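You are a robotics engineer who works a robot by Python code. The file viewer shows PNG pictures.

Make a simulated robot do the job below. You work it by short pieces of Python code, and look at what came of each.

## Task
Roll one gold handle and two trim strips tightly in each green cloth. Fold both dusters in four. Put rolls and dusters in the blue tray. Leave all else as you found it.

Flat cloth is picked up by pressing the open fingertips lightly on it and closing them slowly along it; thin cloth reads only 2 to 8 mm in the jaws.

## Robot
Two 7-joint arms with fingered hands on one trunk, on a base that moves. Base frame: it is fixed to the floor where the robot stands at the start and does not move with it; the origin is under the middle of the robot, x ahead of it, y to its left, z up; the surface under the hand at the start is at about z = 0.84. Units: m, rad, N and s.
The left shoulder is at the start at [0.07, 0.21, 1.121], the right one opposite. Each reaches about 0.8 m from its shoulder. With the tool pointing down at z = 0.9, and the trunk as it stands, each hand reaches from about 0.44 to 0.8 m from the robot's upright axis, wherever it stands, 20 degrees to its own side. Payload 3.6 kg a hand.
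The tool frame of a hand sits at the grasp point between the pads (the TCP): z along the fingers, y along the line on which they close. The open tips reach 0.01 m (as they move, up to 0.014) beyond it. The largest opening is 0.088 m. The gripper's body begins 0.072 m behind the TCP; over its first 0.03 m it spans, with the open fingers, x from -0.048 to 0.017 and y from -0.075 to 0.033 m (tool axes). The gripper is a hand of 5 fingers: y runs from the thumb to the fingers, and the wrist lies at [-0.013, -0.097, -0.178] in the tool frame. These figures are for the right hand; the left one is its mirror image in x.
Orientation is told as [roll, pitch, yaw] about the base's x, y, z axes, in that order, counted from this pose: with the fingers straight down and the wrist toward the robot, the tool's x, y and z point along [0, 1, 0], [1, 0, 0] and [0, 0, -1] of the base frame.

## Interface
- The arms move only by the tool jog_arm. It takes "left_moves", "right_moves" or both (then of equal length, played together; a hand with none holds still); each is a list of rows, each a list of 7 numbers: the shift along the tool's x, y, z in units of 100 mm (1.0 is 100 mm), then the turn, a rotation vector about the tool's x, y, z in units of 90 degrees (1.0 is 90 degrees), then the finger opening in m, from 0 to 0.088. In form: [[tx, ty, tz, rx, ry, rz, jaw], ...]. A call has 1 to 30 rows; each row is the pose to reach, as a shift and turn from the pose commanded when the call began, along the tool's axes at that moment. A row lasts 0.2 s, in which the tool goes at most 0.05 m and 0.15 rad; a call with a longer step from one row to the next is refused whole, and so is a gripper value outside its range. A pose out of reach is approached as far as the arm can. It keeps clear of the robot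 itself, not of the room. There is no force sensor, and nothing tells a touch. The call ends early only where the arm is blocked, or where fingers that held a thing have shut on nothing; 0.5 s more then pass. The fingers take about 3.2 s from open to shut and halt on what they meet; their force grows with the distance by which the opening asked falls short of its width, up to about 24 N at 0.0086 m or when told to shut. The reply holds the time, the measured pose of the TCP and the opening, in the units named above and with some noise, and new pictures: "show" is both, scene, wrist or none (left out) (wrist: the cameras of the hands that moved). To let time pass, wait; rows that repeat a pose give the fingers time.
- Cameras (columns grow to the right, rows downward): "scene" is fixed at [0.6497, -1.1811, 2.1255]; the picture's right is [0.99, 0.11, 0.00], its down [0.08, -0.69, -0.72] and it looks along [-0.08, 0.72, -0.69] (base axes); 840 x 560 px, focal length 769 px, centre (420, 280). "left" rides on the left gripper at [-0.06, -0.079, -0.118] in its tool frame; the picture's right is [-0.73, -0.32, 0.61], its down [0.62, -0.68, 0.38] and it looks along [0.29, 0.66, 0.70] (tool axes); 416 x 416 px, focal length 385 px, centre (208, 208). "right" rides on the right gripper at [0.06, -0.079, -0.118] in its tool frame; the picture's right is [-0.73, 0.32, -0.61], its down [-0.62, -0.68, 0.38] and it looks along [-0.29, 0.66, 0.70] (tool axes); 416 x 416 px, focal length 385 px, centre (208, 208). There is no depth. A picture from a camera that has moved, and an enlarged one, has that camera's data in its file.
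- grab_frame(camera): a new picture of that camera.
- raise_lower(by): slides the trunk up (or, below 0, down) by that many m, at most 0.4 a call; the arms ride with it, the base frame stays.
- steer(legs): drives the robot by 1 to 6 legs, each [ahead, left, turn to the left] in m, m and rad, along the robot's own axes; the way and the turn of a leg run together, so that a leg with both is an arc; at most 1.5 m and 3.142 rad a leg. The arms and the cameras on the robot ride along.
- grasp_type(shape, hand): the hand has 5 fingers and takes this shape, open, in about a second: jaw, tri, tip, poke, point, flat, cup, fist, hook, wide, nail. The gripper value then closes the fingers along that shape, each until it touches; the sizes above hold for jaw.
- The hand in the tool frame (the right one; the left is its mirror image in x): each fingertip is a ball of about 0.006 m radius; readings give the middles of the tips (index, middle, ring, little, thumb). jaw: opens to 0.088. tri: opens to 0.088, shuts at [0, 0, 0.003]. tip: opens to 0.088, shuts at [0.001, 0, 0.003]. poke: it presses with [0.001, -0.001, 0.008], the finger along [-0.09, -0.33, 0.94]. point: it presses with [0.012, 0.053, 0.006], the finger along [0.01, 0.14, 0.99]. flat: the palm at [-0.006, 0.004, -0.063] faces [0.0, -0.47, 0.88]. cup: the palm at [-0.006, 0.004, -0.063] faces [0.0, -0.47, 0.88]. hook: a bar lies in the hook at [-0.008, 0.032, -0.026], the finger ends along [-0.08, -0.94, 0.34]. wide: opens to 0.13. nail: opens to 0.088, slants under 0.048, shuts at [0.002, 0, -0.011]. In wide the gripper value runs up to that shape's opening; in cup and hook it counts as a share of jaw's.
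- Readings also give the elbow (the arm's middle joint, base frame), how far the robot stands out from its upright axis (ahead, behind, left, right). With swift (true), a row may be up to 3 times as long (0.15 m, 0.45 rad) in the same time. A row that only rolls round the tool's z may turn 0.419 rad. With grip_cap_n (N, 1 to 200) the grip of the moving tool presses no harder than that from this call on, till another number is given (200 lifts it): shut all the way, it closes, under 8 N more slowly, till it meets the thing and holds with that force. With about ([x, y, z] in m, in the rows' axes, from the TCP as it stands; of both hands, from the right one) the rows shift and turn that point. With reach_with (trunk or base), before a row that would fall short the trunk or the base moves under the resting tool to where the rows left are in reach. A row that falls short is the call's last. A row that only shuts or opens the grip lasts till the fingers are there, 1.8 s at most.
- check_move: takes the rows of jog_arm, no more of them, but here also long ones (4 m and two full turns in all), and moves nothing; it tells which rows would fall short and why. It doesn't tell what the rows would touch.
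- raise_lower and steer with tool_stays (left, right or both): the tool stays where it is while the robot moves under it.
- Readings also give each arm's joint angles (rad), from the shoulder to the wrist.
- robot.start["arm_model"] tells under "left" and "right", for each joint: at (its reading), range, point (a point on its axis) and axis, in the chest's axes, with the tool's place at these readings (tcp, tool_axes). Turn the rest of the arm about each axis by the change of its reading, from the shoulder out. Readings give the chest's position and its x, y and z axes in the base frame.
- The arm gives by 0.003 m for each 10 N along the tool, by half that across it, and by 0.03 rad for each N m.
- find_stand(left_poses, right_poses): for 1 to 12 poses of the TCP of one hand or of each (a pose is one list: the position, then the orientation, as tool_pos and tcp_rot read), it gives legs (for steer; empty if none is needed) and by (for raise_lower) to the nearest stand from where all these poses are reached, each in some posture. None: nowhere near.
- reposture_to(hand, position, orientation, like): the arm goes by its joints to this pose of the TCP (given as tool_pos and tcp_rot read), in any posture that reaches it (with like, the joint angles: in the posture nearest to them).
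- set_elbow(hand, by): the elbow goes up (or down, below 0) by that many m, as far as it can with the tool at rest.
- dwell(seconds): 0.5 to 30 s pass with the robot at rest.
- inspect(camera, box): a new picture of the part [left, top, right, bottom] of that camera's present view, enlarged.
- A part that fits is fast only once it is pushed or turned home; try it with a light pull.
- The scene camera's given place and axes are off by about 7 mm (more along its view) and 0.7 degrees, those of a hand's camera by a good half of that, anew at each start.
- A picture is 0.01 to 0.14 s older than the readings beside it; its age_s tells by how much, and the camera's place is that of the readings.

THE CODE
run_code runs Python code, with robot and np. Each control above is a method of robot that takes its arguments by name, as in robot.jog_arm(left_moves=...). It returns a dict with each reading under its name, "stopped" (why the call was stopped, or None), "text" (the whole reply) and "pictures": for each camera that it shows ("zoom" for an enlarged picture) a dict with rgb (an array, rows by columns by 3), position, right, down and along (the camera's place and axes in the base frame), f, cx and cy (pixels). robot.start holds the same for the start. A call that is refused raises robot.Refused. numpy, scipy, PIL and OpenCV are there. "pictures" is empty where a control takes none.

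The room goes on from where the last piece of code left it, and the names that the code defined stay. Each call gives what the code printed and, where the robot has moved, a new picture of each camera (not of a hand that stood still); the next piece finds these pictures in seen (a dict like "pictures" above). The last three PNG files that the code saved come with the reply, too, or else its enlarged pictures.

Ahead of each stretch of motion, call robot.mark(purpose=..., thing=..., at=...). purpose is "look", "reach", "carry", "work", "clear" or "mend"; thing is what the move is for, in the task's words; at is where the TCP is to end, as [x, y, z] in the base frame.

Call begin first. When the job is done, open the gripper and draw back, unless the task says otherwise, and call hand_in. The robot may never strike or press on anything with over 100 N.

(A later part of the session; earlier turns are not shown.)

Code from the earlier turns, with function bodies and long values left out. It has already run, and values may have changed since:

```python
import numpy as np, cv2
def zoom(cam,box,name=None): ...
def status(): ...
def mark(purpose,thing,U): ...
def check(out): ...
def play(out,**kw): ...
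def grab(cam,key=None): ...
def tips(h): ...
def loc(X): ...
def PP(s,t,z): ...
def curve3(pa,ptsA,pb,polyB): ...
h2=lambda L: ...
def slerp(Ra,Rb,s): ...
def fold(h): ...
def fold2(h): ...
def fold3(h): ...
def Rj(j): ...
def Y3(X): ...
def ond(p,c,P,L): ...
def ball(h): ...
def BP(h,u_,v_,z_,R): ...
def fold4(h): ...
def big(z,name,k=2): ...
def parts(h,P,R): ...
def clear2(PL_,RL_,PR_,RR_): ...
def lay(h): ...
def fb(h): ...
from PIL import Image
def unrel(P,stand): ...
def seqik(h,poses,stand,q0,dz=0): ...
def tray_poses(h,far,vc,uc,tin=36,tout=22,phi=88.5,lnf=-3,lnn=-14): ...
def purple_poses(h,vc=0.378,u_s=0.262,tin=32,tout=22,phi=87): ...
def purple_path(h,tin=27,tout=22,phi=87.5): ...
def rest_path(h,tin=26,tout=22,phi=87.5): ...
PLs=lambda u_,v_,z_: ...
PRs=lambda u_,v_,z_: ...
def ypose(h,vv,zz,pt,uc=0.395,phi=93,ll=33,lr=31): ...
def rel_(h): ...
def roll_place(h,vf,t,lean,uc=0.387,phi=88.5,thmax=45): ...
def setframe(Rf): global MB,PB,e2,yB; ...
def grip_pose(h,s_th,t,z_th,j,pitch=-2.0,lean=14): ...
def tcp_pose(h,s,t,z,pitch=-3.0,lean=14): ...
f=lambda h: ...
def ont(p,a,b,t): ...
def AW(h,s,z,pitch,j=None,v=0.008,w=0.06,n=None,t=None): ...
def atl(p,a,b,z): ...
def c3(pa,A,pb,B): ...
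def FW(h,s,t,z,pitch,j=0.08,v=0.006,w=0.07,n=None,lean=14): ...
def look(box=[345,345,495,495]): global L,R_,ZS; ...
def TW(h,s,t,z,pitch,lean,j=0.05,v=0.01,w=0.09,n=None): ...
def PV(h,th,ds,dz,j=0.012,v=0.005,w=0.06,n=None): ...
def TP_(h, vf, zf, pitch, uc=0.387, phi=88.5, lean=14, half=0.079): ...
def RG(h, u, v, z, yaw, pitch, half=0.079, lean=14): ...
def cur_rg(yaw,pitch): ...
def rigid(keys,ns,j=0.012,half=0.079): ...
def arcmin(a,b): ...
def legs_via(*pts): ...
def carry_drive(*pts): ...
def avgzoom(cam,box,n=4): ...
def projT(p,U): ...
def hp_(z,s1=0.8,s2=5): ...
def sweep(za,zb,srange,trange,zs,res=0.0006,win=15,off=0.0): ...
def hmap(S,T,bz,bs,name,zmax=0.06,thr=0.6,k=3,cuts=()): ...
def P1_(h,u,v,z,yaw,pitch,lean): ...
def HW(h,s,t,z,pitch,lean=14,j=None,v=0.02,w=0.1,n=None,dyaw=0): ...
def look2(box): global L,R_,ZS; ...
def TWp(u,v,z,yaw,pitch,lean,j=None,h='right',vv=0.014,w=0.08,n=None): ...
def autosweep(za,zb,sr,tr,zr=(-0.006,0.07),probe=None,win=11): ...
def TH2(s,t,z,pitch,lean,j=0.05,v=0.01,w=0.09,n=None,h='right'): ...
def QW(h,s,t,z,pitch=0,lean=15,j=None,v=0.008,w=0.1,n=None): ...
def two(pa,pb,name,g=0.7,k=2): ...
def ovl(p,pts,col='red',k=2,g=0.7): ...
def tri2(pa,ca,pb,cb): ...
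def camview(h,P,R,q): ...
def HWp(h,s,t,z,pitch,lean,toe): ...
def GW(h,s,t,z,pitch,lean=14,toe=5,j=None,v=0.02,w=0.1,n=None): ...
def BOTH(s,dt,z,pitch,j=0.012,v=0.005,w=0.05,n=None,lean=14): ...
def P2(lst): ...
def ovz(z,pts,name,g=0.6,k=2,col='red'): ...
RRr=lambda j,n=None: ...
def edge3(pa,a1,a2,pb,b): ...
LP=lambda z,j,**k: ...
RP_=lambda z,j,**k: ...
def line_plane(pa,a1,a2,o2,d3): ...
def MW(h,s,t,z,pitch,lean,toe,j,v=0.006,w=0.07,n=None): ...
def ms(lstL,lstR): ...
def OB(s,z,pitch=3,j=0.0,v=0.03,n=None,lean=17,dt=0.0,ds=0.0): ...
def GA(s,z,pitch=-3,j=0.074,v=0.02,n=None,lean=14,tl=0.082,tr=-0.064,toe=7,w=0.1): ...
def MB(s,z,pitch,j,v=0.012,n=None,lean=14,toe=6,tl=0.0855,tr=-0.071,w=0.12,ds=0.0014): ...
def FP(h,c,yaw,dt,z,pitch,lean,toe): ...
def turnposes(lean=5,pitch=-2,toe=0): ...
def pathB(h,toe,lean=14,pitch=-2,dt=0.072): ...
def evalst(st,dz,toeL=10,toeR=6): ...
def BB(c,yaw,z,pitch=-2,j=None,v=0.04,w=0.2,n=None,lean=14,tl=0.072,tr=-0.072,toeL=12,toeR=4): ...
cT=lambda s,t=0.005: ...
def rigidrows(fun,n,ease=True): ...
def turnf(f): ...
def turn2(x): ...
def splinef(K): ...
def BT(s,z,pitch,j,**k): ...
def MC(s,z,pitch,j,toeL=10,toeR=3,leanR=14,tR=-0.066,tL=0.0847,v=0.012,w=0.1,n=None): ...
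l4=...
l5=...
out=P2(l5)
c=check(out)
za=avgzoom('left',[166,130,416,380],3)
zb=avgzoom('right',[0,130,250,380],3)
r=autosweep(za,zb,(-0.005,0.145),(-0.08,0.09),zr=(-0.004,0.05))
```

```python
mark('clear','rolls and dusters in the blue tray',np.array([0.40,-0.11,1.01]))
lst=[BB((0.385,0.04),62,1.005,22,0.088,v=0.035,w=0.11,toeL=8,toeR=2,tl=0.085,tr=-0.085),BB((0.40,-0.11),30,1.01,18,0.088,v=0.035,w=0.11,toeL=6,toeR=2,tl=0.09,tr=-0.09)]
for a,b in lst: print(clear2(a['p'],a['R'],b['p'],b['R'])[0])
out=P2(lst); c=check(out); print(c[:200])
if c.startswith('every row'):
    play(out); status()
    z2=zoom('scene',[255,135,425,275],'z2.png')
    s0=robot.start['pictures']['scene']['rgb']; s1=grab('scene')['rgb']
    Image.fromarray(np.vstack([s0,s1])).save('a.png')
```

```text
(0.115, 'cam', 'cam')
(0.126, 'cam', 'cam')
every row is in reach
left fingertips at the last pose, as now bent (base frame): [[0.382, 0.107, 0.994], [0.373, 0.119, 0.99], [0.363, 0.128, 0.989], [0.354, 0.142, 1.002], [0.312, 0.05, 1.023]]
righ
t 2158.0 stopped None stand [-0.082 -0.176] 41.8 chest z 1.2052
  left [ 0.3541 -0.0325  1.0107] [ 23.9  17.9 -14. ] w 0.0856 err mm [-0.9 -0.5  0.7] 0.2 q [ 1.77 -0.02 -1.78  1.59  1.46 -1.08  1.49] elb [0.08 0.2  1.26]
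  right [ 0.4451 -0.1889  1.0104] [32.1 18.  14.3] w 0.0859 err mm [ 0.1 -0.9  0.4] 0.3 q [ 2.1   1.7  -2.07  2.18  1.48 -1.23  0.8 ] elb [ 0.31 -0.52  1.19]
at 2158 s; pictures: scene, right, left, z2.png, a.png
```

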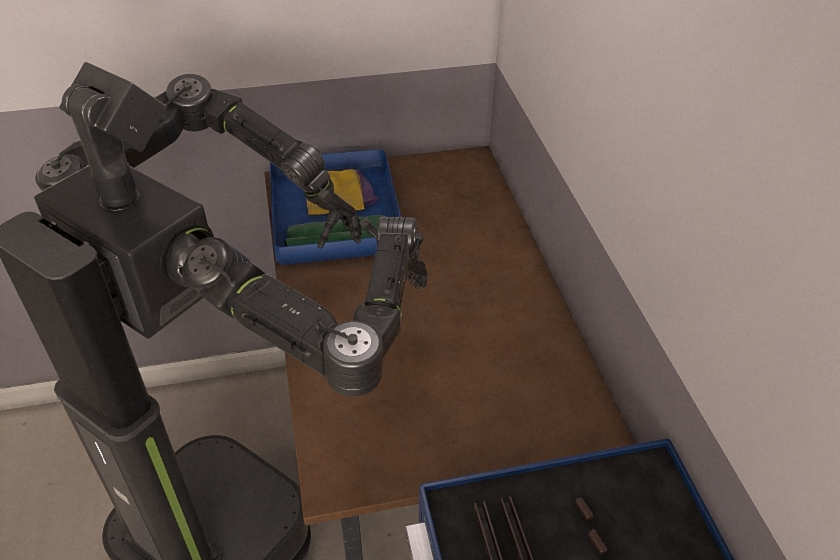

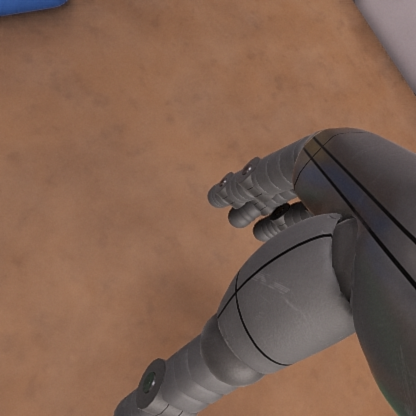

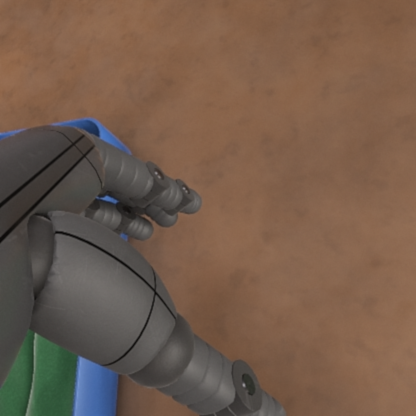

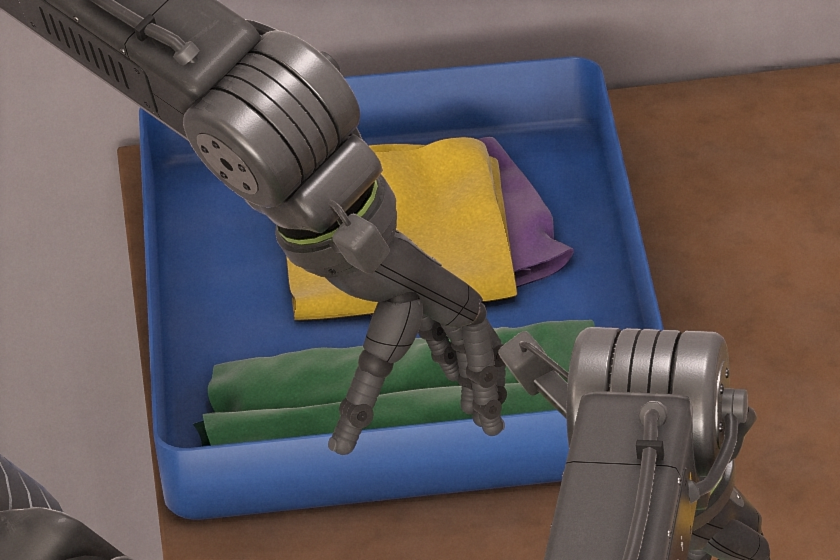

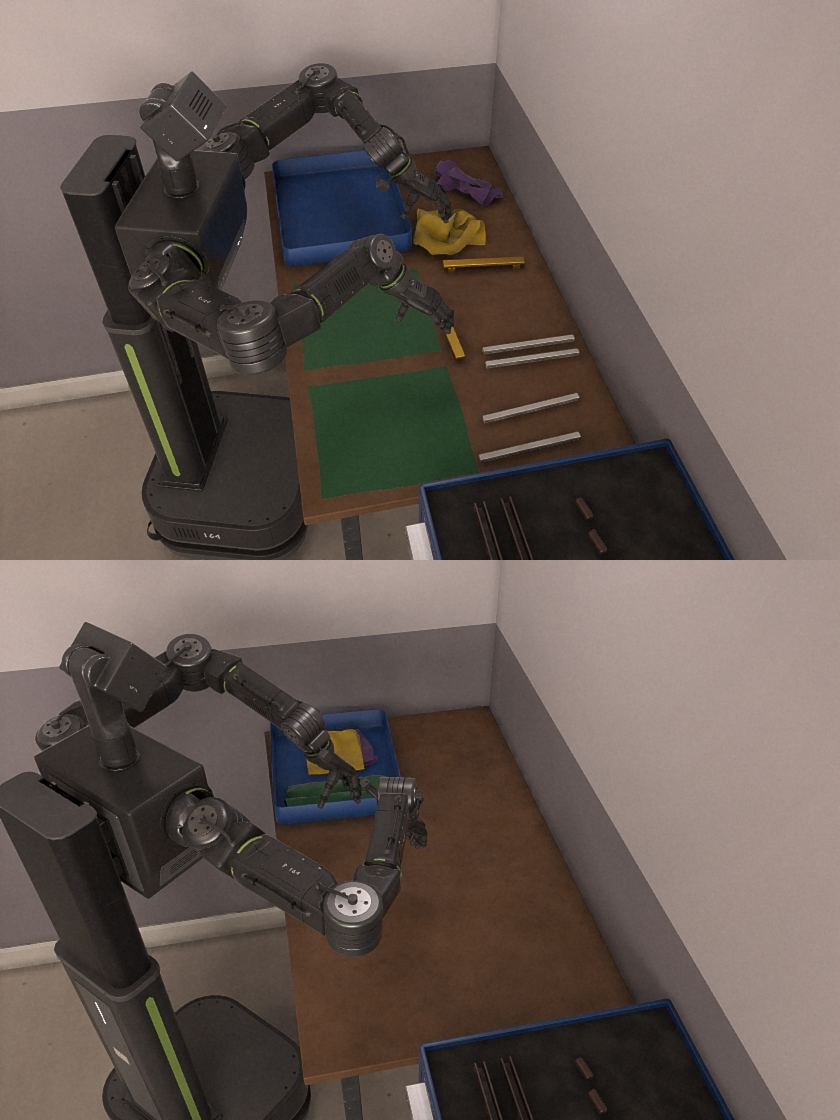

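Request:
hand_in()

```text
Handed in.
```

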